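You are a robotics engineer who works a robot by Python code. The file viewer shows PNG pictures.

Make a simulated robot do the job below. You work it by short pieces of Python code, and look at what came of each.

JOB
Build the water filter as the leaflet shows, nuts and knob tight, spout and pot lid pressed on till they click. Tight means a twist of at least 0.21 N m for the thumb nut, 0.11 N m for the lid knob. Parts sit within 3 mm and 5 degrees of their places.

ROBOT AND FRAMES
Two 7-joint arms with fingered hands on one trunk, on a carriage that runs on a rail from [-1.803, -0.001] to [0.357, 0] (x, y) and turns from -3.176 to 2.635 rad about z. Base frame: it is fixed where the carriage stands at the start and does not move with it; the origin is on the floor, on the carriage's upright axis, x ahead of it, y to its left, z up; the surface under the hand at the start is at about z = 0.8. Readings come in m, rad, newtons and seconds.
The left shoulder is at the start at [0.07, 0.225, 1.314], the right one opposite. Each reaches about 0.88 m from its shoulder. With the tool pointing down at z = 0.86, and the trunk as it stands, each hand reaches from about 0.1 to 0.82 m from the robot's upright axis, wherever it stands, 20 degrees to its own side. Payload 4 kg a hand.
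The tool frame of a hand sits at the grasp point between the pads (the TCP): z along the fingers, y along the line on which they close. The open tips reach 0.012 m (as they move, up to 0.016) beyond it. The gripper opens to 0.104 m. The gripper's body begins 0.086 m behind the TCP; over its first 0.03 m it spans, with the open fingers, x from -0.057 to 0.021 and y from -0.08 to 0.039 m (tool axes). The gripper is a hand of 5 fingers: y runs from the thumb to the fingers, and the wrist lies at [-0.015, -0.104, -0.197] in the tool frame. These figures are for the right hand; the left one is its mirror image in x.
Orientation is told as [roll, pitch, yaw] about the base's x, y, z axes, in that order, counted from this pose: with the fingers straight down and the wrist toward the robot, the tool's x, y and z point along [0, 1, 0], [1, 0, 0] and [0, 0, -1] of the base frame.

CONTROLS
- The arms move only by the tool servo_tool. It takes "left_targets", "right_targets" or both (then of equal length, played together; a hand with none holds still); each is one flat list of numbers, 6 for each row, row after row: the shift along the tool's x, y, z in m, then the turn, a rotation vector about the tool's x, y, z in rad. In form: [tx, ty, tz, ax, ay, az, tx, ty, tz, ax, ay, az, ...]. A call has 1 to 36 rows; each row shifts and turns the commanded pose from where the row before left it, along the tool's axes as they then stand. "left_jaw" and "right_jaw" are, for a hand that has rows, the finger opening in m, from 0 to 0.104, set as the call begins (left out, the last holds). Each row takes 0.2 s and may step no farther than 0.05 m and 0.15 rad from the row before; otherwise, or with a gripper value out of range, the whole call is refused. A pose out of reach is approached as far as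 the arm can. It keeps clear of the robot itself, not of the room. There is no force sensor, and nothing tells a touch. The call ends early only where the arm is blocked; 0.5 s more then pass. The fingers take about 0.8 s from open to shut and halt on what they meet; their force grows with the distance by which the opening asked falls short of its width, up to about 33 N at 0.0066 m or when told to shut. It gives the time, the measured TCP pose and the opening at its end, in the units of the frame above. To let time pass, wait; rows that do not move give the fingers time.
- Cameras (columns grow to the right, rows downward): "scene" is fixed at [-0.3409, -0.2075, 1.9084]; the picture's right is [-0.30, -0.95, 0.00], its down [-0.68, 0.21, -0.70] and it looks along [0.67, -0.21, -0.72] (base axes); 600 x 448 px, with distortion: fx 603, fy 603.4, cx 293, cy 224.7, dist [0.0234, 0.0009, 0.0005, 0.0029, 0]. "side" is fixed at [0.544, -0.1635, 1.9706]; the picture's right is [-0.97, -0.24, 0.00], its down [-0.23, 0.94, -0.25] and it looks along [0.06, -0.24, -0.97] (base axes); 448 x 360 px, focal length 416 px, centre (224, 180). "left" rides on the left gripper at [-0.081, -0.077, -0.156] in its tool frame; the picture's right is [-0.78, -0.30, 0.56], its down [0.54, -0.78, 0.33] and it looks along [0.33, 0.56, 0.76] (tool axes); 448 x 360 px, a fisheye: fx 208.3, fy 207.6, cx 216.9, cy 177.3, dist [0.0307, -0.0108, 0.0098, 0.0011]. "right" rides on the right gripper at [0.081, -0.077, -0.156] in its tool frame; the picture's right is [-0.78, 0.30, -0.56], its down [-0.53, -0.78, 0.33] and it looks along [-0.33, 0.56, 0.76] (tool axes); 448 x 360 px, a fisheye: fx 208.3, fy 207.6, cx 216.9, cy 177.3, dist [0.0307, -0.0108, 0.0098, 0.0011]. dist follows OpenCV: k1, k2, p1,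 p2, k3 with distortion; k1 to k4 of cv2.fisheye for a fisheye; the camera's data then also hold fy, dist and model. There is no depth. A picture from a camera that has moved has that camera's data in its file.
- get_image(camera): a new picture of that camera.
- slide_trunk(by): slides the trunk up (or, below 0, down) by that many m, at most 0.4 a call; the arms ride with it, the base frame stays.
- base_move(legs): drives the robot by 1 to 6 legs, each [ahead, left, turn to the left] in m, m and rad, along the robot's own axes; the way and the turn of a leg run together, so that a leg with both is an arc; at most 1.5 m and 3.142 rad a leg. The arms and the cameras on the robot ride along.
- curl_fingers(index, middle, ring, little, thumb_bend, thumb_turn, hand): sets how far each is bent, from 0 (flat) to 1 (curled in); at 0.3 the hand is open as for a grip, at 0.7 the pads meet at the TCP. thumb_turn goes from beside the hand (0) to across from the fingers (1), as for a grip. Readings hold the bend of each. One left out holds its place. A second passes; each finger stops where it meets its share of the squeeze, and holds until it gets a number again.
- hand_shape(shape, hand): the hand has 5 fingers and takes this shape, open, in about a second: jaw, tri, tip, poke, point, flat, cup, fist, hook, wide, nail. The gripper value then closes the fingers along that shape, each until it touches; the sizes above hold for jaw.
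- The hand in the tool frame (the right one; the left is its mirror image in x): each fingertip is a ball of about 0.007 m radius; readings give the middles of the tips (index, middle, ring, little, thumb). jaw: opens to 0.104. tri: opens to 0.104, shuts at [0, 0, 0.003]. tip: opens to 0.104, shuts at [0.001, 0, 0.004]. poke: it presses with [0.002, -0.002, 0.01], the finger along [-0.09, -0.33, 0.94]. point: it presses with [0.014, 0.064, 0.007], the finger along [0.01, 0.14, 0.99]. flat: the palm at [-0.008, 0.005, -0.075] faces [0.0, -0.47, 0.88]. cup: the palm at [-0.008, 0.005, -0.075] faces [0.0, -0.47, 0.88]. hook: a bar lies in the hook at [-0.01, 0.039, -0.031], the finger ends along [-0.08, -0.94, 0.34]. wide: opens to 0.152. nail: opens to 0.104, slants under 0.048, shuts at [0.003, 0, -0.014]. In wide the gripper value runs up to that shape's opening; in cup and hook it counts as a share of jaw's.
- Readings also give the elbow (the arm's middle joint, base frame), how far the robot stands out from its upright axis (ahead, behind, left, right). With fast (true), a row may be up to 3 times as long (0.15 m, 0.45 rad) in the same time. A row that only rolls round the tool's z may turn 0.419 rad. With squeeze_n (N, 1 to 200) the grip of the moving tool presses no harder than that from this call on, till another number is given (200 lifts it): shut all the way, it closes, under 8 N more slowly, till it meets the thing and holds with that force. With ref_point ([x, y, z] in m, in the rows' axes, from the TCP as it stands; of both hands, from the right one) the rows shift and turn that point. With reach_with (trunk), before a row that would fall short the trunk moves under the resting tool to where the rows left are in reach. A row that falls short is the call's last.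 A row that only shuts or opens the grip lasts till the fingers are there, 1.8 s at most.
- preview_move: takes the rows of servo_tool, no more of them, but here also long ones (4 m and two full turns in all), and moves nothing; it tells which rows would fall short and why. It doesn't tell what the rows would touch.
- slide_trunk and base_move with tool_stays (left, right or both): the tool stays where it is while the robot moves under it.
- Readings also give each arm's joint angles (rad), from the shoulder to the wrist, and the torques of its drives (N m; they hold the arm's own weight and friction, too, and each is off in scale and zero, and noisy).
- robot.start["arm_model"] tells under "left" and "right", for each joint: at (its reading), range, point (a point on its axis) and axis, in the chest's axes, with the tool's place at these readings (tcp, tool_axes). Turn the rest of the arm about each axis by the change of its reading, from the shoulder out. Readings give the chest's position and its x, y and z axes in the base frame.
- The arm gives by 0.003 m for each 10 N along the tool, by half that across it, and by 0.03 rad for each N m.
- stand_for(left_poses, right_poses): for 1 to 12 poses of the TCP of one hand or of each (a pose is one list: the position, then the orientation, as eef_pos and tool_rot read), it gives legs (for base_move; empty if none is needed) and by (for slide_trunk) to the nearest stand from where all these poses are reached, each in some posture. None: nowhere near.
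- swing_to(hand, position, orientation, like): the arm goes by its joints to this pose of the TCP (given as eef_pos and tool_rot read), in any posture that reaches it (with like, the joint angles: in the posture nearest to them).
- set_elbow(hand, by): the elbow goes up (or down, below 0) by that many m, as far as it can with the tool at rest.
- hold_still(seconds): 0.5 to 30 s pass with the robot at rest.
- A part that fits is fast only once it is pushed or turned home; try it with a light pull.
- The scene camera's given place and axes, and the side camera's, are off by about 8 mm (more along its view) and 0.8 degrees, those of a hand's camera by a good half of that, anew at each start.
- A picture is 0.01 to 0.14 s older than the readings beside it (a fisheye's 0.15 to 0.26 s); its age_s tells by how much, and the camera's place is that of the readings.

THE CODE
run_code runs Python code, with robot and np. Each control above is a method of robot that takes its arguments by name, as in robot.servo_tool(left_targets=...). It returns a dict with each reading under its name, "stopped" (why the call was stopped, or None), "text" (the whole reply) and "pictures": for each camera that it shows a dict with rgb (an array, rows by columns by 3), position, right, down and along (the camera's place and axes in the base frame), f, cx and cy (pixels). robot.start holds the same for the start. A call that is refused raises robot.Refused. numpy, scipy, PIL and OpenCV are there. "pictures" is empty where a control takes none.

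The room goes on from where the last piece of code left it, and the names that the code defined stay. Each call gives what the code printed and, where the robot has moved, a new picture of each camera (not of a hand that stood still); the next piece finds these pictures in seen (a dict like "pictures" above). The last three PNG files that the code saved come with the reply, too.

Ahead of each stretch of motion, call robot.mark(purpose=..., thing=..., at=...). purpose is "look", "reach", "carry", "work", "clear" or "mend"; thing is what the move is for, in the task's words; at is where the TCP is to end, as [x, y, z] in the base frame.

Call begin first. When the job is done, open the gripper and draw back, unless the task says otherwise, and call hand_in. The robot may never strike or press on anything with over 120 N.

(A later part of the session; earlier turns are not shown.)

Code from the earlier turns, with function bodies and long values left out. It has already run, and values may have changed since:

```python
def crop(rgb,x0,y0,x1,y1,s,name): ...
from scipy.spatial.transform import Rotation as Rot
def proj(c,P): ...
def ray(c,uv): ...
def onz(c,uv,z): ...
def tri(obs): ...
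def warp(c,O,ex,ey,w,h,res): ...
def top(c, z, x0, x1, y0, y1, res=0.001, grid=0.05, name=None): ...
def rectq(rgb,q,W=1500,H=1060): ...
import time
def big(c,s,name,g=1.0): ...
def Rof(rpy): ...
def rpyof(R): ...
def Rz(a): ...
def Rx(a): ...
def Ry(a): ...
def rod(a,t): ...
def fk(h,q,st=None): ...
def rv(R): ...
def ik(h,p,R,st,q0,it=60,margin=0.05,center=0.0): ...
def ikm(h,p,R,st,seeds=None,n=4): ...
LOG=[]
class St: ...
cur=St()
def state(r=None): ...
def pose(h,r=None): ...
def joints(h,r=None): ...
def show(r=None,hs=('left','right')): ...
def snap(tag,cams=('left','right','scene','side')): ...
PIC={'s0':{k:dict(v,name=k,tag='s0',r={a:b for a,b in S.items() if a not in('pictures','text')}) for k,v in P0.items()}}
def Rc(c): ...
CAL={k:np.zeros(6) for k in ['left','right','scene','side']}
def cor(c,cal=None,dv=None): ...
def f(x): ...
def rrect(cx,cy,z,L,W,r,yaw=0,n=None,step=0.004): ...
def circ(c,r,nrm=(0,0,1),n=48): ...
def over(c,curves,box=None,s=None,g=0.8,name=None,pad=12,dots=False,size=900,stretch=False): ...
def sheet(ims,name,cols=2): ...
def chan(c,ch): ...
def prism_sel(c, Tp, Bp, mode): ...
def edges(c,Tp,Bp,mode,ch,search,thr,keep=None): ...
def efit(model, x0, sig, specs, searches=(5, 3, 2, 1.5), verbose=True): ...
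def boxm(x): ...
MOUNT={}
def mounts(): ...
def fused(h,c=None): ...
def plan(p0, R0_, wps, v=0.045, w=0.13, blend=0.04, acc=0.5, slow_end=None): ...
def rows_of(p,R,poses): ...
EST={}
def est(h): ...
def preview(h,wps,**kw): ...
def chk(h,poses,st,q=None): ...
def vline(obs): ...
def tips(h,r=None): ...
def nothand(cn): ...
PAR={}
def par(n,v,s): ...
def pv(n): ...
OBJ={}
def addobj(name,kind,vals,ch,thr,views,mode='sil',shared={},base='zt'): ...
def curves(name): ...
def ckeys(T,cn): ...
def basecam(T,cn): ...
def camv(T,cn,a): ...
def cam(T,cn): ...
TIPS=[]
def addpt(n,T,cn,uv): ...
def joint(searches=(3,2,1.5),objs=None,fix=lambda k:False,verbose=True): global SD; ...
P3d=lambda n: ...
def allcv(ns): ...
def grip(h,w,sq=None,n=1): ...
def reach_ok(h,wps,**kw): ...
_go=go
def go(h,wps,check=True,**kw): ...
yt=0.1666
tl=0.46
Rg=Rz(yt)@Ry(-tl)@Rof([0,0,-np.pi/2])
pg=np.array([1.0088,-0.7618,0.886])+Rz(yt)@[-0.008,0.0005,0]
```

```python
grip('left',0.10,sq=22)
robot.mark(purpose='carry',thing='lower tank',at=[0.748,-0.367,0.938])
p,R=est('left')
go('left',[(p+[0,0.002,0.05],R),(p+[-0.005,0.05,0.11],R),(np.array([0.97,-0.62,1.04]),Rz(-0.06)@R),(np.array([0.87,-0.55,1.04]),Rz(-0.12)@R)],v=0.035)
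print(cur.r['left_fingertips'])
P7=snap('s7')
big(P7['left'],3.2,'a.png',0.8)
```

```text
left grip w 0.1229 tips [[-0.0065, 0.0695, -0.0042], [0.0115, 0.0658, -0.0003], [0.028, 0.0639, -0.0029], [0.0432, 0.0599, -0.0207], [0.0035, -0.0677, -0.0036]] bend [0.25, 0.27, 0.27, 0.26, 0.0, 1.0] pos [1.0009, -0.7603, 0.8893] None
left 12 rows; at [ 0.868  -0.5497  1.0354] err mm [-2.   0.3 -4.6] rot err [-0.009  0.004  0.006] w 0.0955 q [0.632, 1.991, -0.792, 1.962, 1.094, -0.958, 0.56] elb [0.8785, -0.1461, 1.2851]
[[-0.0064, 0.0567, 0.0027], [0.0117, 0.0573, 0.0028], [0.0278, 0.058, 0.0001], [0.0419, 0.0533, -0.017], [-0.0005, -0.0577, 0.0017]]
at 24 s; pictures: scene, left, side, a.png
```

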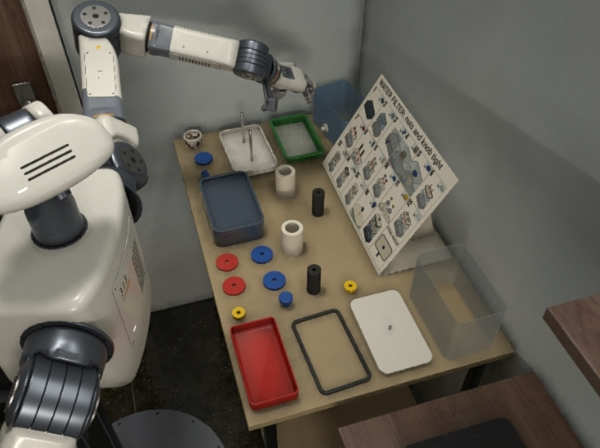

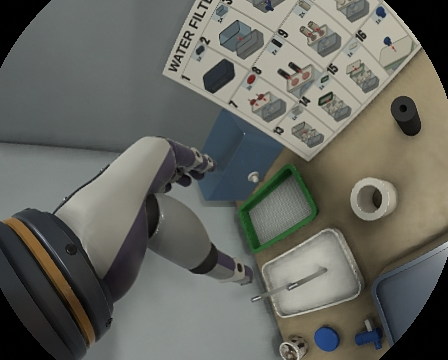

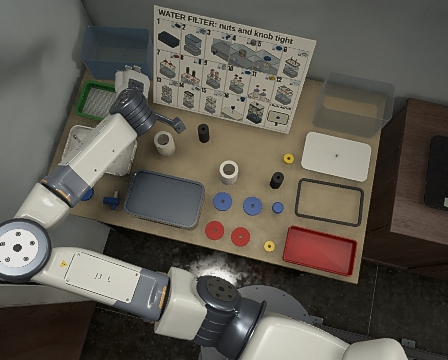

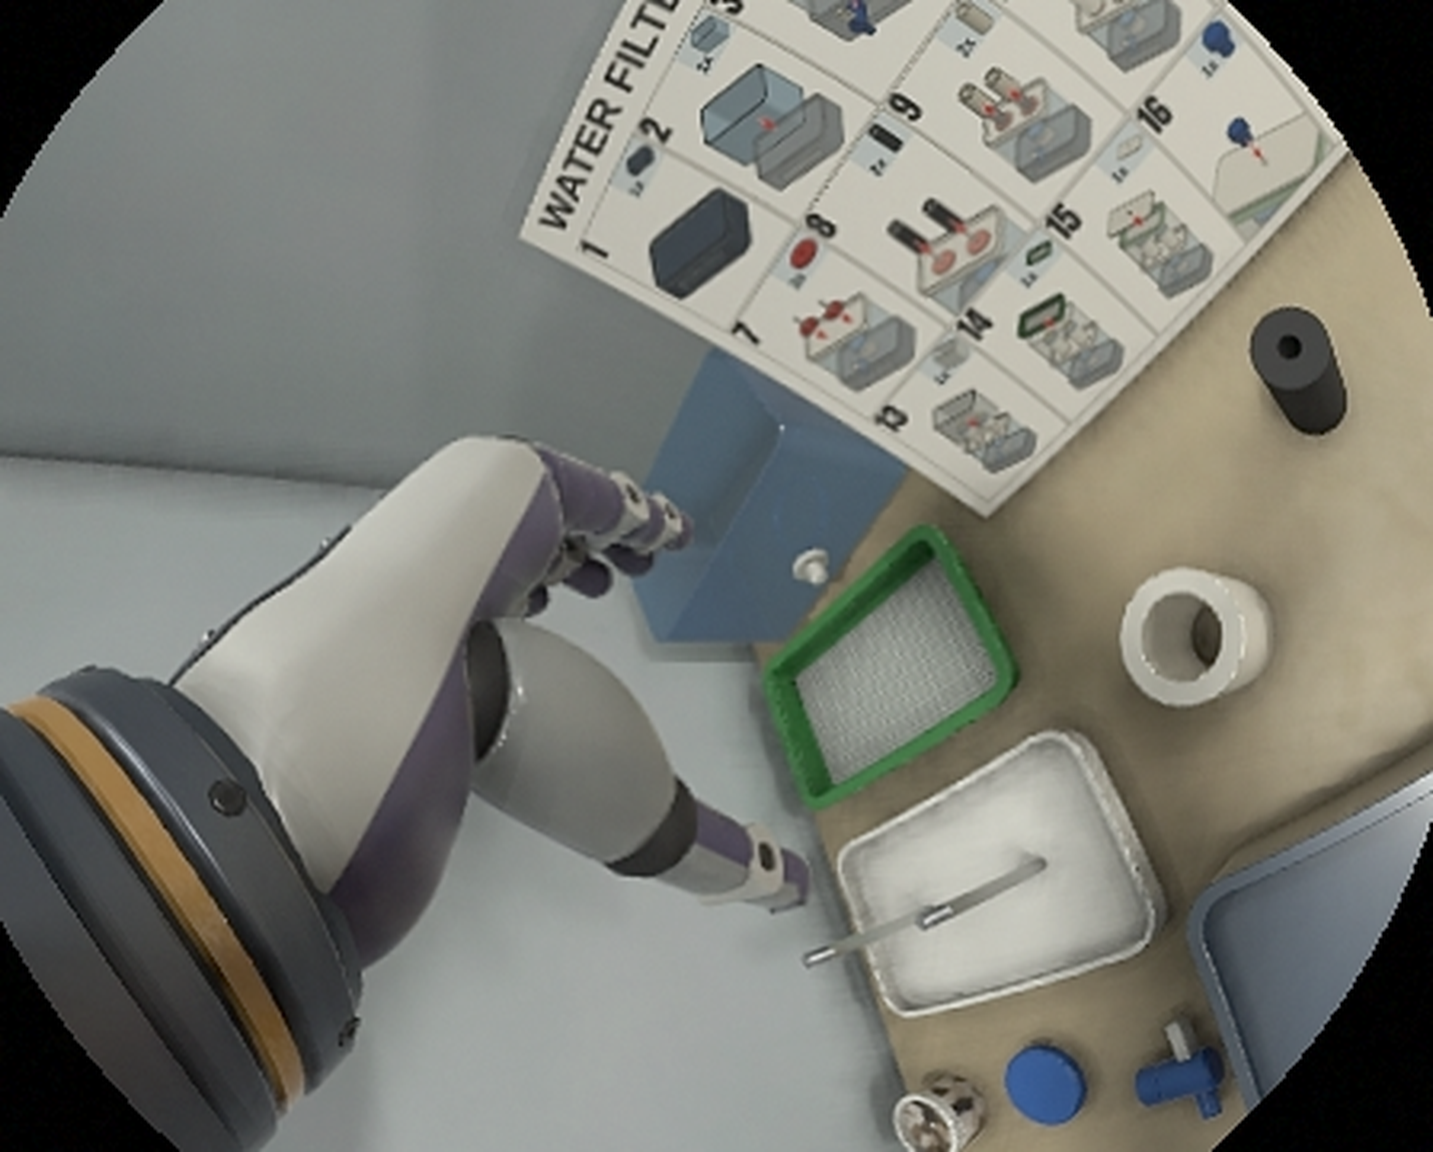

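```python
def fitbox(x0,views,ch,thr,sig=(.005,.005,.05,0,0,0,0,0),searches=(5,3,2,1.5),mode='sil'):
    return efit(boxm,x0,np.array(sig)+1e-7,[(cam(*k),'b',mode,ch,thr,nothand(k[1])) for k in views],searches=searches)
xt=fitbox([1.0088,-0.7618,0.1666,0.7995,0.908,0.19,0.115,0.0166],[('s7','left'),('s7','scene'),('s7','side')],'blue',4)
sheet([over(cam('s7',k),boxm(xt)['b'],size=700) for k in ['left','scene','side']],'a.png')
over(cam('s6','left'),tips('left',PIC['s6']['left']['r']),box=(130,110,280,320),s=6,name='b.png')
over(cam('s7','scene'),tips('left'),box=(230,40,340,130),s=10,name='c.png')
print(LOG[-1][3]['left_joint torques'], PIC['s6']['left']['r']['left_joint torques'])
```

```text
x [ 1.0078 -0.7631  0.1585  0.7995  0.908   0.19    0.115   0.0166] 
sd [0.0003 0.0002 0.0051 0.     0.     0.     0.     0.    ] 
 [('s7', 'left', 'b', 107, 0.79), ('s7', 'scene', 'b', 107, 0.12), ('s7', 'side', 'b', 142, 0.19)]
[4.37, 12.09, 7.06, -2.82, -0.41, 0.46, 0.24] [14.56, 5.85, 0.66, 3.0, 0.42, 1.16, 0.34]
at 24 s; pictures: a.png, b.png, c.png
```

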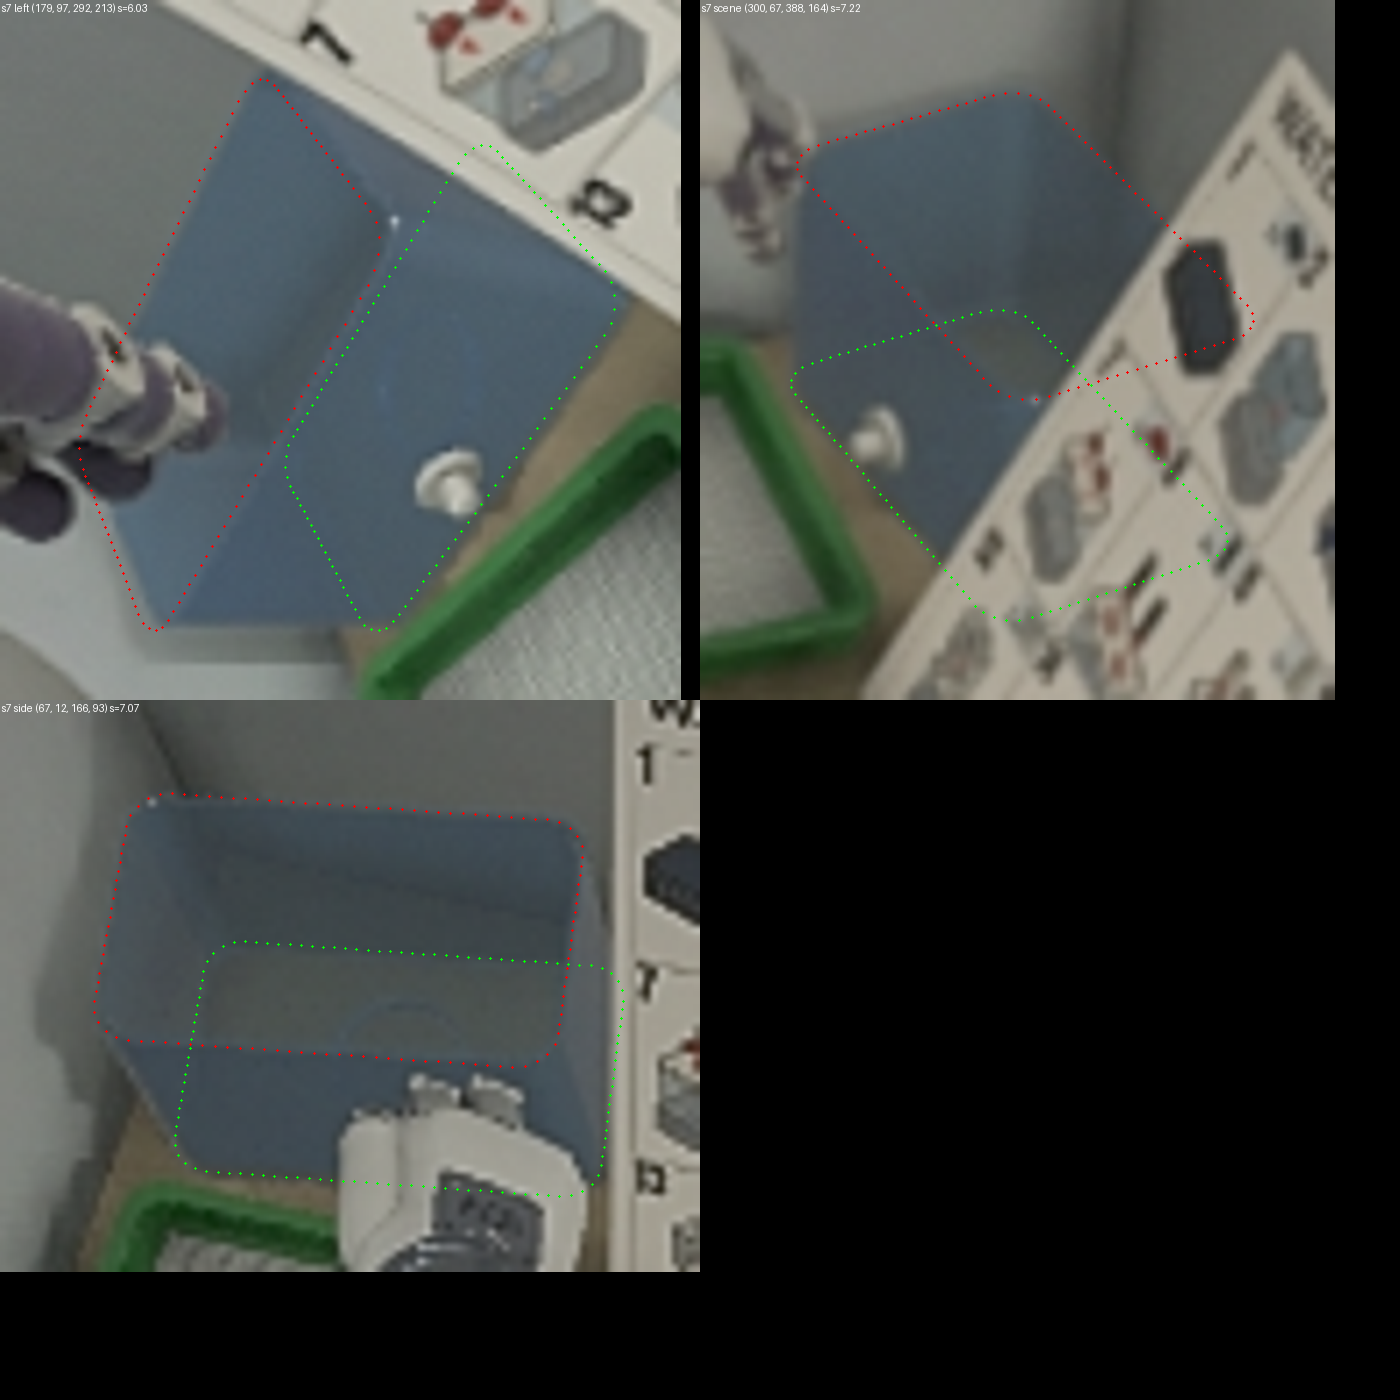

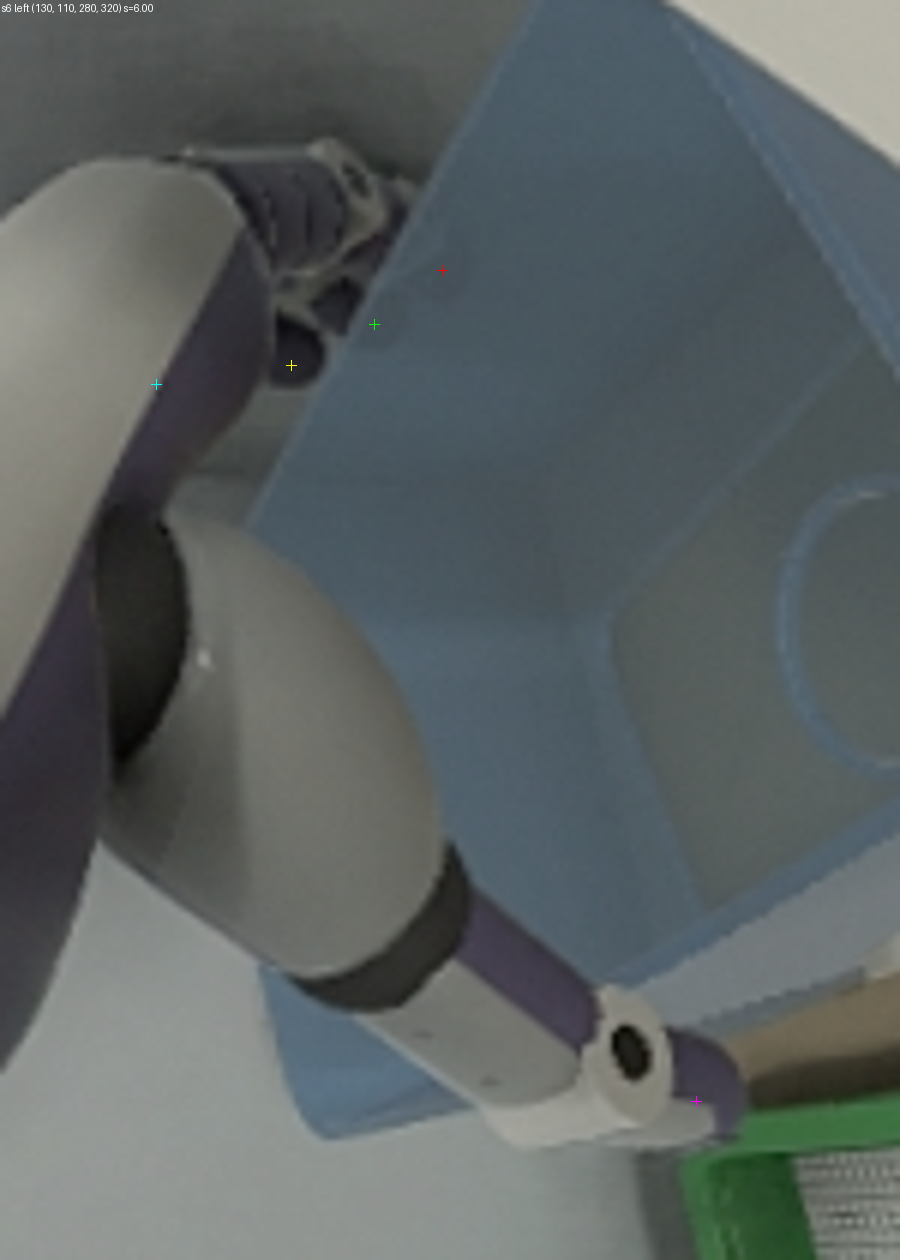

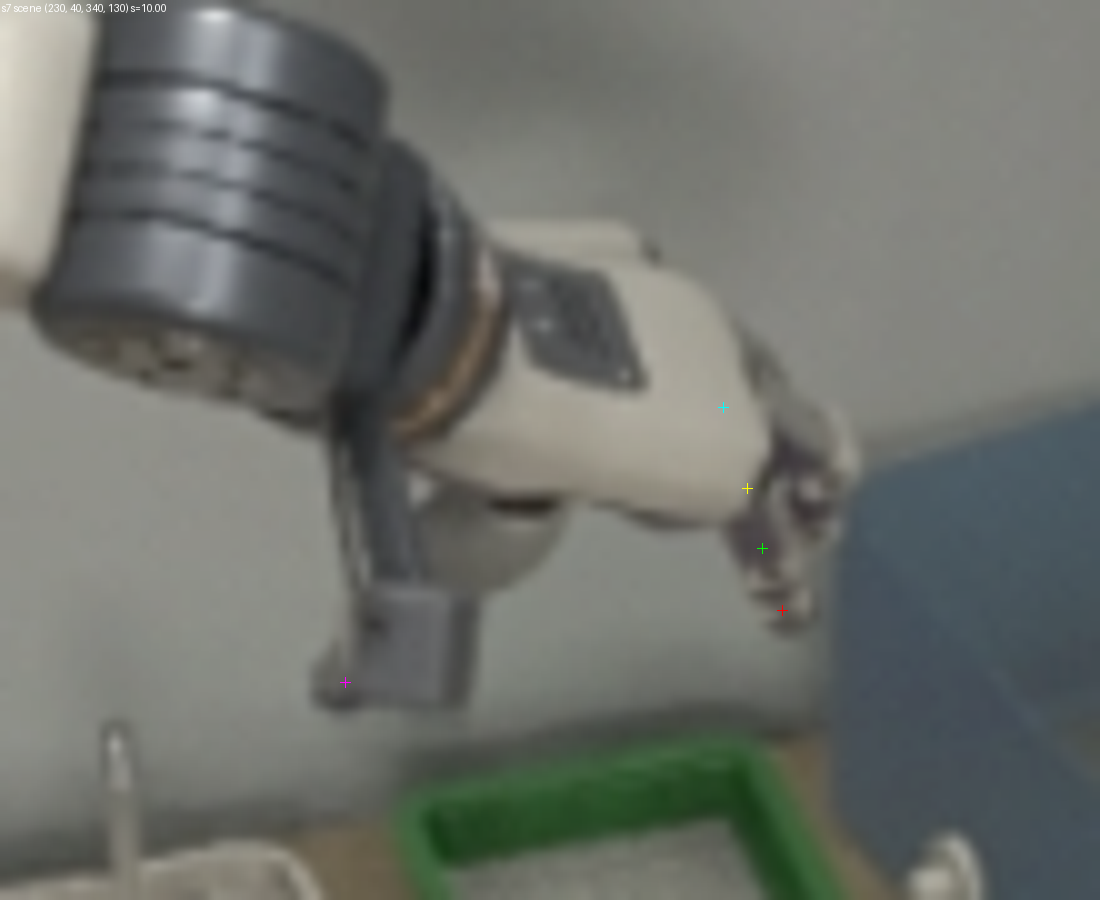

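```python
old=PIC['s7']['left']
def rest():
    time.sleep(0.5); g=robot.get_image(camera='side'); return g
g=rest(); print(g.keys())
P8=snap('s8'); print(old['position'],P8['left']['position'],np.abs(old['rgb'].astype(int)-P8['left']['rgb']).mean())
print(g['text'][:400])
xt=fitbox([1.0088,-0.7618,0.1666,0.7995,0.908,0.19,0.115,0.0166],[('s8','left'),('s8','scene'),('s8','side')],'blue',4)
over(cam('s8','left'),list(boxm(xt)['b'])+allcv(['sieve','S1','C1','PL','stand']),box=(150,60,448,360),s=4.5,name='a.png')
```

```text
dict_keys(['stopped', 'text', 'taken', 'pictures'])
[ 0.7221 -0.4796  1.1383] [ 0.7221 -0.4796  1.1383] 5.848113012566137
taken
x [ 1.0077 -0.7627  0.1505  0.7995  0.908   0.19    0.115   0.0166] 
sd [0.0003 0.0003 0.005  0.     0.     0.     0.     0.    ] 
 [('s8', 'left', 'b', 108, 0.77), ('s8', 'scene', 'b', 104, 0.11), ('s8', 'side', 'b', 142, 0.25)]
at 24 s; pictures: a.png
```

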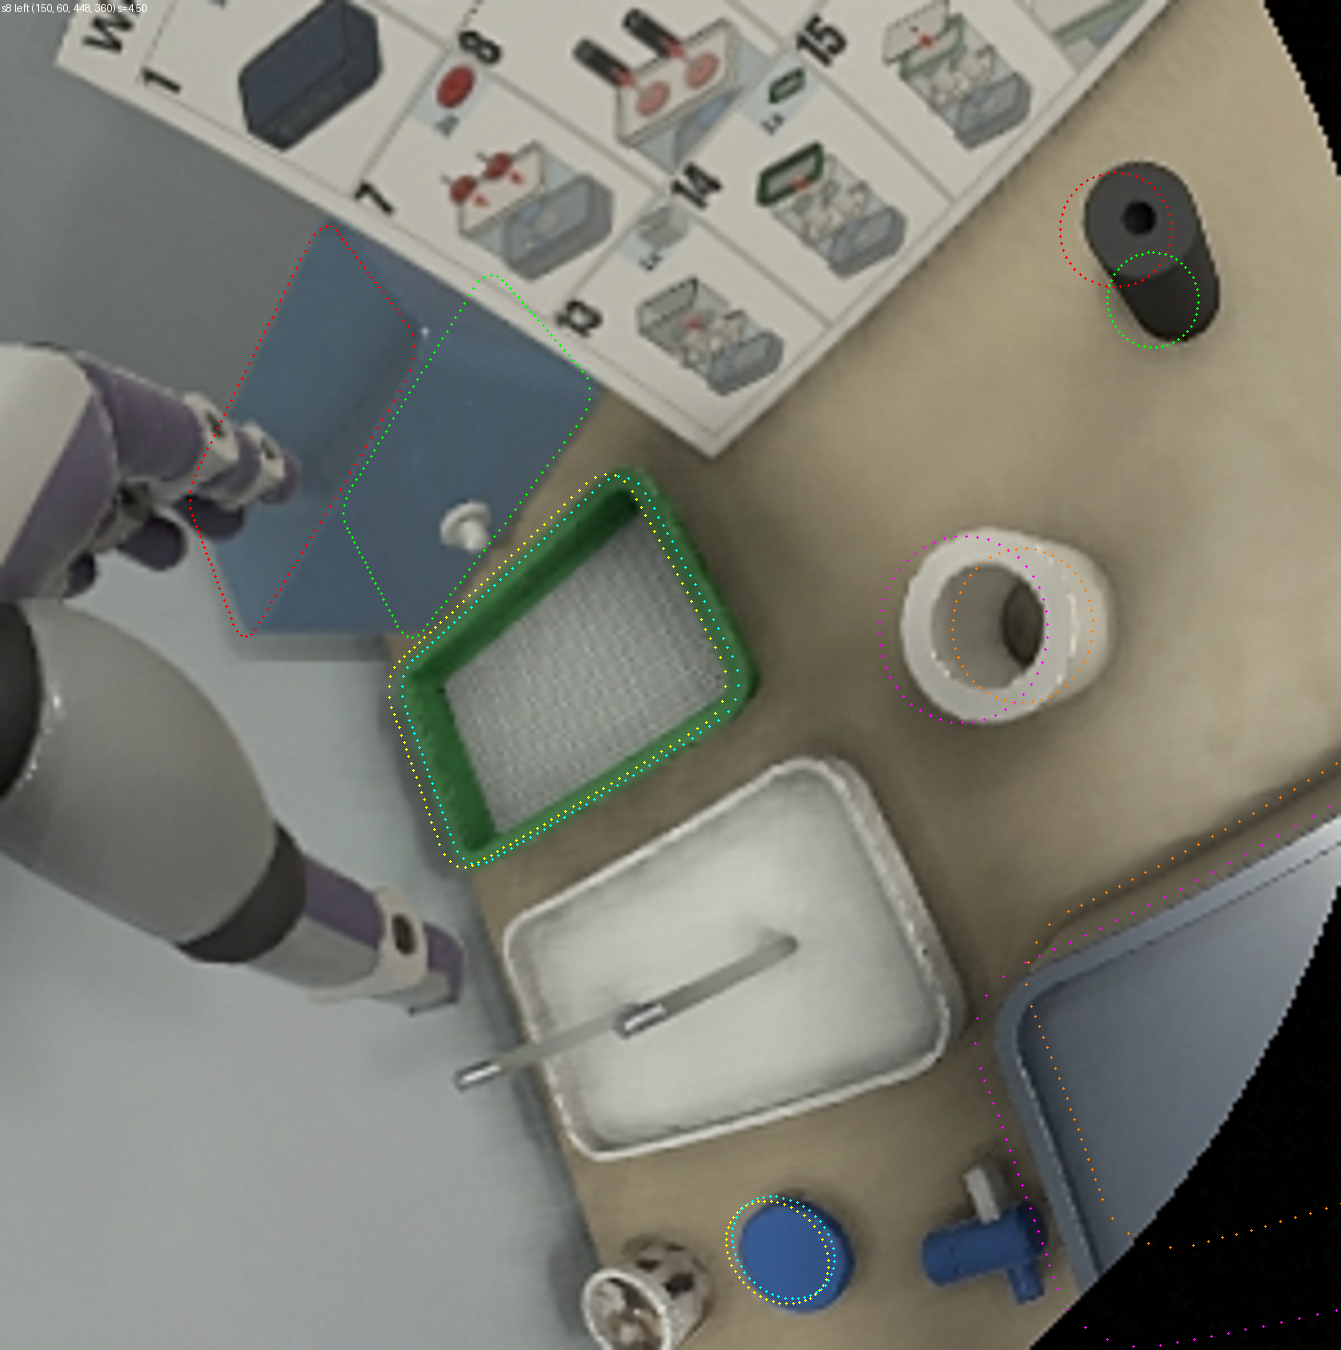

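```python
def viewfit(T,cn,objs,searches=(8,6,4,3,2,1.5)):
    ks=ckeys(T,cn)[6:]; keep={n:OBJ[n]['views'] for n in objs}
    for i,k in enumerate(ks): PAR[k][2]=0.01 if i<3 else 0.02
    for n in objs: OBJ[n]['views']=[(T,cn)]
    joint(searches=searches,objs=objs,fix=lambda k:k not in ks,verbose=False)
    for n in objs: OBJ[n]['views']=keep[n]
    v=np.array([pv(k) for k in ks]); R=Rc(basecam(T,cn))
    print(T,cn,'world shift',R@v[:3],'rot',R@v[3:],'sd',np.array([SD[k] for k in ks]))
    for i,k in enumerate(ks): PAR[k][2]=0.0004 if i<3 else 0.001
viewfit('s8','left',['sieve','S1','C1','PL','stand'])
over(cam('s8','left'),list(boxm(xt)['b'])+allcv(['sieve','S1','C1','PL','stand'])+[P3d(n) for n in ['TL','BL','rod1','rod2']],box=(150,60,448,360),s=4.5,name='a.png')
for T in ['s1','s2','s3','s4','s5','s6','s8']:
    c=PIC[T]['left']; p,R=pose('left',c['r']); pf,Rf,_,_=fk('left',joints('left',c['r']),state(c['r'])); mp,mR=MOUNT['left']; R2=Rc(c)@mR.T
    print(T,'tcp',p,'cam-tcp',1000*(c['position']-R@mp-p),1000*rv(R2@R.T),'fk-tcp',1000*(pf-p),1000*rv(Rf@R.T))
```

```text
s8 left world shift [ 0.0064 -0.0022 -0.0012] rot [-0.0034 -0.0018  0.0005] sd [0.0004 0.0005 0.0003 0.001  0.0012 0.0012]
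s1 tcp [ 0.6977 -0.5233  1.1345] cam-tcp [ 0.2398  1.2715 -1.4334] [0.5628 1.1163 3.6351] fk-tcp [-0.1616  0.928  -1.9505] [-0.1299 -0.5295  1.4104]
s2 tcp [ 0.7809 -0.5846  1.0195] cam-tcp [-0.5788  0.8386  1.2758] [ 0.5419  0.3022 -0.184 ] fk-tcp [-0.7018  0.6035  0.3194] [ 0.1957 -1.0209  0.6856]
s3 tcp [ 0.7832 -0.5811  1.0212] cam-tcp [-1.1485 -1.1651 -0.6431] [ 1.0125 -1.0299  1.4624] fk-tcp [-1.6196 -1.4842 -1.5121] [ 0.2148 -0.5857 -0.853 ]
s4 tcp [ 0.9938 -0.7457  0.9474] cam-tcp [ 0.4537  0.9309 -0.3142] [-1.6908  0.0454 -3.4305] fk-tcp [-2.4239 -1.3765 -1.3684] [-3.5207  1.6373 -3.0179]
s5 tcp [ 1.0005 -0.7629  0.9078] cam-tcp [-0.4393  0.8191  0.21  ] [ 2.2669 -2.1311 -0.1684] fk-tcp [-1.4916  0.5648 -1.3159] [ 3.8709 -2.4034 -1.2307]
s6 tcp [ 1.0013 -0.761   0.8887] cam-tcp [-0.3908 -0.3403  0.6356] [ 1.5238  0.4487 -1.4039] fk-tcp [-2.0571 -2.3173 -1.4214] [ 0.6075  2.4059 -1.252 ]
s8 tcp [ 0.8687 -0.5494  1.0358] cam-tcp [-1.3888 -0.6515 -0.9154] [-0.9558  0.0972  0.0738] fk-tcp [-1.9686 -0.4653 -0.5277] [-1.196  -0.0124 -2.4243]
at 24 s; pictures: a.png
```

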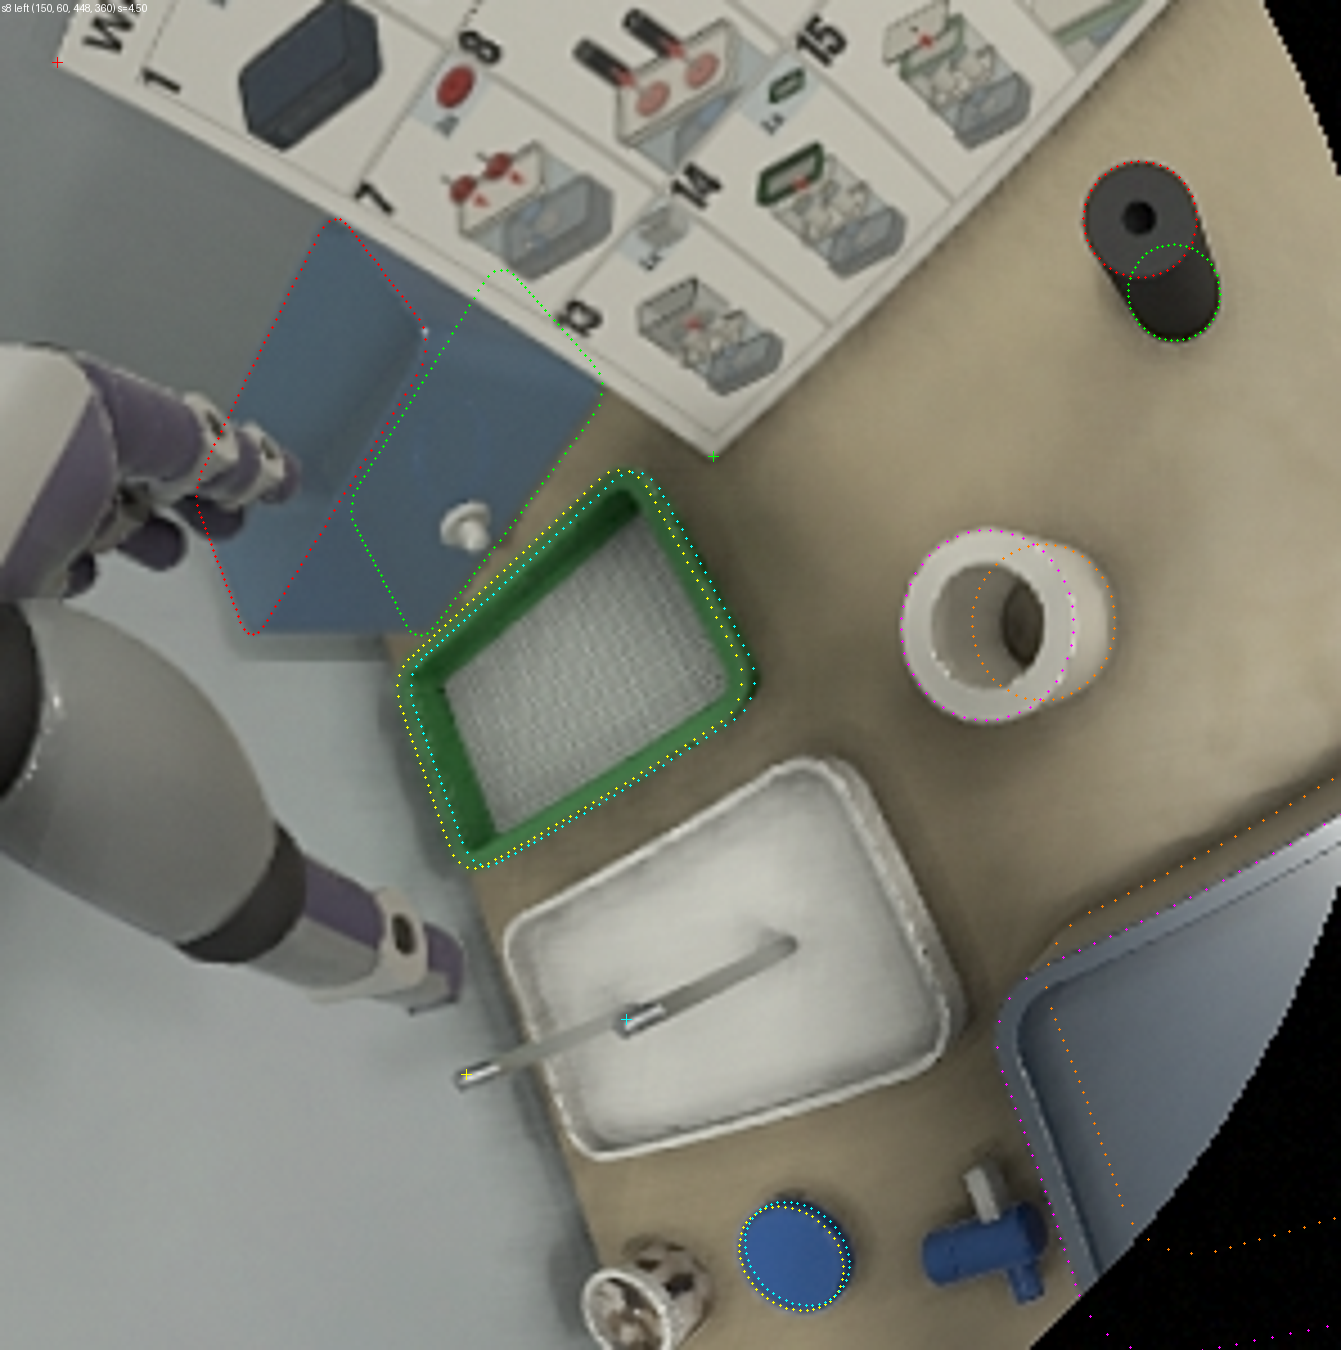

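```python
for n in ['sieve','S1','C1','PL','stand']: OBJ[n]['views'].append(('s8','left'))
for n in ['sieve','tank']: OBJ[n]['views'].append(('s6','left'))
for n,uv in dict(TL=(56,63),BL=(713,457)).items(): addpt(n,'s8','left',np.array(uv)/4.5-0.5+[150,60])
def setv(sp,sr):
    for k in PAR:
        if '.v' in k: PAR[k][2]=sp if int(k[-1])<3 else sr
ckeys('s6','left'); setv(0.003,0.003)
joint(searches=(3,2,1.5),verbose=False)
def vrep():
    for T in PIC:
        for cn in ('left','right'):
            if '%s.%s.v0'%(T,cn) in PAR:
                v=np.array([pv(k) for k in ckeys(T,cn)[6:]]); R=Rc(basecam(T,cn))
                if np.abs(v).max()>0: print(T,cn,np.round(1000*R@v[:3],1),np.round(1000*R@v[3:],1))
vrep(); print(CAL,pv('zt'))
setv(0.0012,0.002); joint(searches=(2,1.5),verbose=False); vrep(); print(CAL,pv('zt'))
setv(0.0005,0.001); joint(searches=(2,1.5),verbose=True); vrep()
```

```text
s0 left [-1.4  0.1  0.6] [-0.5 -0.5 -4.6]
s0 right [-0.1  1.1 -1.3] [-1.2 -0.7  0. ]
s1 left [-0.4 -0.6 -0. ] [-0.2  0.2 -4.9]
s1 right [-0.6 -1.5  0.3] [-0.1  0.3  0.3]
s2 left [-1.9 -0.1  2.9] [ 4.   0.6 13.2]
s3 left [ 0.5  0.5 -0.2] [-0.9 -1.3 -3.3]
s4 left [-1.2  1.9 -0.1] [-0.5  2.3 -1. ]
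s5 left [ 0.8 -1.8  0.1] [ 0.2 -0.1 -0.6]
s6 left [ 0.5 -1.2 -1.1] [-1.1 -0.2 -0.8]
s8 left [ 5.5 -2.2 -1. ] [-1.5 -1.8  1.4]
{'left': array([-0.0027,  0.0005,  0.0042, -0.0001, -0.0023, -0.0022]), 'right': array([-0.0001, -0.0001,  0.0021,  0.0011,  0.0074, -0.0047]), 'scene': array([-0.0063,  0.001 , -0.0144, -0.0112, -0.0053, -0.001 ]), 'side': array([-0.0022, -0.0006, -0.0091,  0.0076,  0.0087,  0.0066])} 0.7983972564634048
s0 left [-0.9 -0.2  0.3] [-0.8 -0.3 -4.4]
s0 right [-0.1  0.7 -0.8] [-0.5 -0.3  0. ]
s1 left [-0.1 -0.3 -0.3] [-0.5  0.2 -4.9]
s1 right [-0.4 -0.6  0.6] [-0.1  0.2  0.2]
s2 left [-2.   0.5  2.8] [ 3.   0.7 12.4]
s3 left [ 0.4  0.6 -0.2] [-0.7 -1.3 -3.5]
s4 left [-1.7  1.8  0. ] [ 0.7  2.2 -0.3]
s5 left [ 0.3 -1.3  0.3] [-0.3 -0.3 -0.6]
s6 left [ 0.  -0.9 -0.8] [-0.8  0.1 -0.5]
s8 left [ 4.8 -2.  -0.9] [-1.7 -2.3  1.2]
{'left': array([-0.0023,  0.0011,  0.0043, -0.0003, -0.0025, -0.0023]), 'right': array([-0.0006, -0.0006,  0.0032,  0.0012,  0.0079, -0.0051]), 'scene': array([-0.0071,  0.0011, -0.0112, -0.0111, -0.0052, -0.0013]), 'side': array([-0.0017,  0.0003, -0.0067,  0.008 ,  0.0082,  0.0064])} 0.798825193230162
left [-0.0002  0.0029  0.0042 -0.002  -0.0042 -0.0039] [0.0006 0.0006 0.0008 0.0009 0.0009 0.001 ]
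right [-0.0015 -0.      0.0047  0.003   0.0067 -0.0073] [0.0008 0.0007 0.0009 0.0012 0.0011 0.0012]
scene [-0.0057  0.0026 -0.007  -0.0109 -0.0069 -0.0036] [0.0017 0.0017 0.0017 0.0011 0.0011 0.0011]
side [ 0.0019  0.003  -0.0033  0.009   0.0056  0.0034] [0.0022 0.0025 0.0013 0.002  0.0017 0.001 ]
TL [ 0.8772 -0.8035  1.0618]
BL [ 0.8788 -0.6536  0.8011]
BR [ 0.457  -0.6496  0.8024]
TR [ 0.4565 -0.8016  1.062 ]
rod1 [ 1.0295 -0.4632  0.907 ]
rod2 [ 0.9408 -0.466   0.9099]
T1 [ 1.1184 -0.2684  0.7928]
R1 [ 0.6021 -0.3166  0.0029  0.0264  0.7984] sd [0.6 0.5 0.4 0.1 0.9]
R2 [ 0.5268 -0.3167  0.0029  0.0264  0.7984] sd [0.6 0.5 0.4 0.1 0.9]
B1 [ 0.6002 -0.4029  0.0045  0.0265  0.7984] sd [0.5 0.5 0.4 0.1 0.9]
B2 [ 0.5137 -0.4103  0.0045  0.0265  0.7984] sd [0.5 0.5 0.4 0.1 0.9]
N1 [ 0.4438 -0.3088  0.0044  0.0142  0.805 ] sd [0.6 0.5 1.  0.2 1.1]
N2 [ 0.4415 -0.5725  0.0044  0.0142  0.805 ] sd [0.5 0.6 1.  0.2 1.1]
S1 [ 0.8008 -0.522   0.0685  0.0255  0.8023] sd [0.6 0.6 0.5 0.1 1. ]
S2 [ 0.601  -0.4808  0.0685  0.0255  0.8023] sd [0.5 0.5 0.5 0.1 1. ]
C1 [ 0.6996 -0.5793  0.0714  0.0159  0.7984] sd [0.6 0.6 0.4 0.1 0.9]
C2 [ 0.4636 -0.4905  0.0714  0.0159  0.7984] sd [0.5 0.5 0.4 0.1 0.9]
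PL [ 0.993  -0.3352  0.0046  0.0252  0.8043] sd [0.9 0.7 0.8 0.2 1.1]
stand [ 0.7555 -0.3648  0.0026  0.0572  0.2051  0.1287  0.0253  0.7972] sd [0.7 0.6 2.2 0.6 0.4 0.4 0.6 1. ]
tank [ 1.0091 -0.7588  0.1696  0.1095  0.1895  0.1145  0.0161  0.7964] sd [0.7 0.7 1.8 0.5 0.6 0.4 0.5 0.9]
sieve [ 0.9992 -0.6129  0.0033  0.0093  0.1928  0.1177  0.0183  0.8125] sd [0.7 0.7 1.6 0.6 0.5 0.3 0.4 0.9]
red [ 0.3053 -0.3288  0.0009  0.0233  0.1903  0.1001  0.0105  0.8035] sd [0.5 0.5 2.  1.4 0.6 0.3 0.7 1.3]
lid [ 0.3059 -0.6128  0.0007  0.0024  0.1949  0.1187  0.0189  0.8057] sd [0.5 0.6 2.6 1.  0.5 0.5 0.7 1.2]
median res 0.11072727234593166 bad [(('S2', 's0', 'right'), 14, 1.12), (('C1', 's0', 'left'), 20, 0.62), (('BL', 's2', 'left'), 2, 0.59), (('T1', 's0', 'right'), 2, 0.78), (('tip', 's4', 'left'), 2, 3.13), (('tip', 's4', 'left'), 2, 2.43), (('tip', 's4', 'left'), 2, 2.78)]
s0 left [-0.5 -0.1  0.2] [-0.6 -0.2 -2.9]
s0 right [-0.1  0.3 -0.5] [0.1 0.  0. ]
s1 left [ 0.4 -0.3 -0.5] [-0.6 -0.4 -4.2]
s1 right [-0.2 -0.3  0.4] [-0.3  0.2  0.1]
s2 left [-1.8  0.9  2.2] [1.7 1.4 9.4]
s3 left [ 0.5  0.3 -0.2] [-0.2 -1.  -3.3]
s4 left [-1.7  1.6 -0.1] [1.7 1.9 0.5]
s5 left [ 0.3 -0.9  0.3] [-0.7 -0.5 -0.3]
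s6 left [-0.1 -0.7 -0.7] [-0.5  0.4 -0.4]
s8 left [ 3.1 -1.7 -0.5] [-1.6 -2.6  0.9]
at 24 s; pictures: none, as the robot has not moved
```

```python
STALE={'s2','s4','s5','s6','s7','s8'}
def setv():
    for k in PAR:
        if '.v' in k and k[-1].isdigit() and k[-2]=='v':
            st=k.split('.')[0] in STALE
            PAR[k][2]=(0.004 if st else 0.0005) if int(k[-1])<3 else (0.008 if st else 0.001)
# finger tips ride with the camera: they tell the mount alone
PIC['tool']={}
for h in ('left','right'):
    mp,mR=MOUNT[h]; PIC['tool'][h]=dict(PIC['s0'][h],tag='tool',position=mp,right=mR[:,0],down=mR[:,1],along=mR[:,2])
TOOLC=PIC.pop('tool')
_bc=basecam; _ck=ckeys
def basecam(T,cn): return TOOLC[cn] if T=='tool' else _bc(T,cn)
def ckeys(T,cn): return ['%s.c%d'%(cn,i) for i in range(6)] if T=='tool' else _ck(T,cn)
TIPS.clear(); ft=np.array(PIC['s4']['left']['r']['left_fingertips'])
for i,uv in enumerate([(692,526),(651,553),(607,576)]): TIPS.append(('tool','left',ft[i],np.array(uv)/3.4-0.5,1.0))
setv(); joint(searches=(2,1.5),verbose=False); vrep(); print(CAL,pv('zt'))
xt=fitbox([1.008,-0.762,0.16,0.7995,0.908,0.19,0.115,0.0166],[('s8','scene'),('s8','side')],'blue',4); print([pv(k) for k in OBJ['tank']['keys']])
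# commanded pose is tracked; the reading only pulls it part of the way
def go(h,wps,jaw=None,sq=None,pre=0,post=2,alpha=0.5,check=True,quiet=False,**kw):
    p,R=est(h); ps=[(p,R)]*pre+plan(p,R,wps,**kw); ps+=[ps[-1]]*post
    rows=rows_of(p,R,ps)
    if check:
        t=robot.preview_move(**{h+'_targets':rows[:216]})['text']
        if not t.startswith('every row is in reach'): print('PREVIEW',t[:600]); raise RuntimeError('out of reach')
    for i in range(0,len(rows),216):
        a={h+'_targets':rows[i:i+216]}
        if jaw is not None and i==0: a[h+'_jaw']=float(jaw)
        if sq is not None and i==0: a['squeeze_n']=sq
        cur.r=robot.servo_tool(**a); bad=after(h,ps[-1],alpha,len(ps),quiet)
        if bad: break
    return cur.r
def after(h,tgt,alpha,n=0,quiet=False):
    r=cur.r; c=r['pictures'].get(h); pm,Rm=fused(h,dict(c,r=r) if c else None)
    notes=[l for l in r['text'].split('\n') if ('reach' in l or 'block' in l or 'short' in l or 'stop' in l)]
    bad=bool(r['stopped']) or bool(notes)
    if bad: print('STOPPED',r['stopped'],notes); alpha=1
    e=rv(Rm@tgt[1].T)
    EST[h]=(tgt[0]+alpha*(pm-tgt[0]),Rot.from_rotvec(alpha*e).as_matrix()@tgt[1])
    LOG.append((h,tgt,(pm,Rm),{k:v for k,v in r.items() if k not in('pictures','text')}))
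    if not quiet: print(h,n,'rows; at',pm,'err mm',np.round(1000*(pm-tgt[0]),1),'rot',np.round(1000*e),'w',r[h+'_gripper_width'],'q',r[h+'_joint angles'],'elb',r[h+'_elbow'],'tq',r[h+'_joint torques'])
    return bad
yt=xt[2]; tl=0.22
Rg=Rz(yt)@Ry(-tl)@Rof([0,0,-np.pi/2]); pg=np.array([xt[0],xt[1],0.877])+Rz(yt)@[-0.004,0.056,0]; print(pg)
print(reach_ok('left',[(pg+[-0.01,0.02,0.09],Rg),(pg+[0,0,0.05],Rg),(pg,Rg),(pg+[0,0,0.14],Rg)]))
```

```text
s0 left [-0.1 -0.2  0.2] [-0.5 -0.  -0.5]
s0 right [ 0.1  0.4 -0.5] [ 0.3 -0.2 -0. ]
s1 left [ 0.  -0.3 -0.3] [-0.2  0.3 -0.6]
s1 right [-0.3 -0.2  0.4] [-0.2  0.4  0.1]
s2 left [-2.1 -0.3  3. ] [ 5.2  1.1 17.6]
s3 left [ 0.3  0.3 -0.1] [ 0.3 -0.7  0.6]
s4 left [-1.9  2.4  0.1] [-0.4  4.6  1.2]
s5 left [-0.5 -1.   0.2] [-0.4  0.1  1.5]
s6 left [-0.9 -0.  -1.3] [-3.8 -1.2  1.2]
s8 left [ 4.4 -2.2 -1. ] [-2.8 -1.6  5.2]
{'left': array([-0.002 ,  0.0019,  0.0046,  0.002 , -0.0007,  0.0007]), 'right': array([-0.0009, -0.0007,  0.0036,  0.0014,  0.0072, -0.005 ]), 'scene': array([-0.0069,  0.0008, -0.0096, -0.0116, -0.0057, -0.001 ]), 'side': array([-0.0022, -0.0002, -0.0054,  0.0071,  0.0087,  0.0063])} 0.7987537839548465
x [ 1.0066 -0.7614  0.1679  0.7995  0.908   0.19    0.115   0.0166] 
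sd [0.0003 0.0002 0.0049 0.     0.     0.     0.     0.    ] 
 [('s8', 'scene', 'b', 105, 0.16), ('s8', 'side', 'b', 141, 0.2)]
[np.float64(1.0083029956487333), np.float64(-0.7604803000714792), np.float64(0.16520867812975423), np.float64(0.10887690094371517), np.float64(0.18981204365054544), np.float64(0.11470485263903962), np.float64(0.016594365391545296), np.float64(0.7976996655633943)]
[ 0.9933 -0.7069  0.877 ]
True
at 24 s; pictures: scene, side
```

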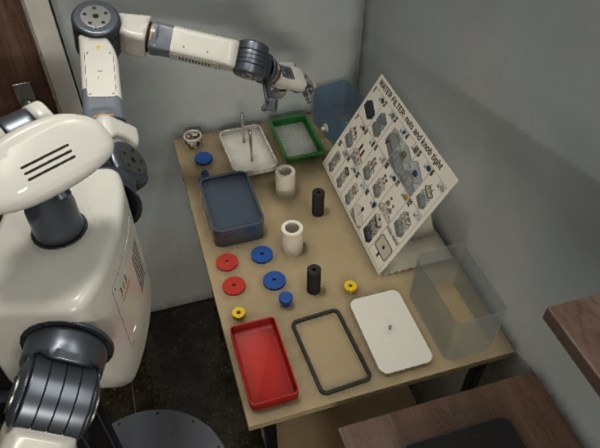

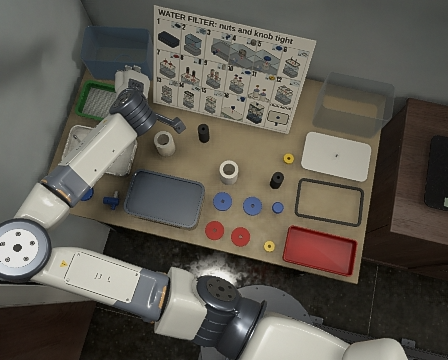

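```python
robot.mark(purpose='mend',thing='lower tank',at=list(pg))
cur.r=robot.hand_shape(shape='jaw',hand='left'); EST.clear()
P9=snap('s9')
go('left',[(pg+[-0.01,0.02,0.09],Rg),(pg+[0,0,0.05],Rg),(pg,Rg)],jaw=0.04,blend=0.025,slow_end=0.25)
P10=snap('s10')
over(cam('s10','left'),list(boxm(xt)['b'])+allcv(['sieve'])+list(tips('left')),box=(100,60,448,360),s=4,name='a.png')
over(cam('s9','left'),list(boxm(xt)['b'])+allcv(['sieve','S1','C1','PL','stand']),box=(150,60,448,360),s=4,name='b.png')
```

```text
left 11 rows; at [ 0.9956 -0.7071  0.8762] err mm [ 2.3 -0.2 -0.8] rot [ 3. -6. -3.] w 0.0401 q [0.784, 1.169, -0.527, 0.716, 1.07, -0.876, -0.216] elb [0.8242, -0.3133, 1.0881] tq [11.19, 14.73, 3.95, 2.26, -0.16, 1.1, 0.22]
at 27 s; pictures: scene, left, side, a.png, b.png
```

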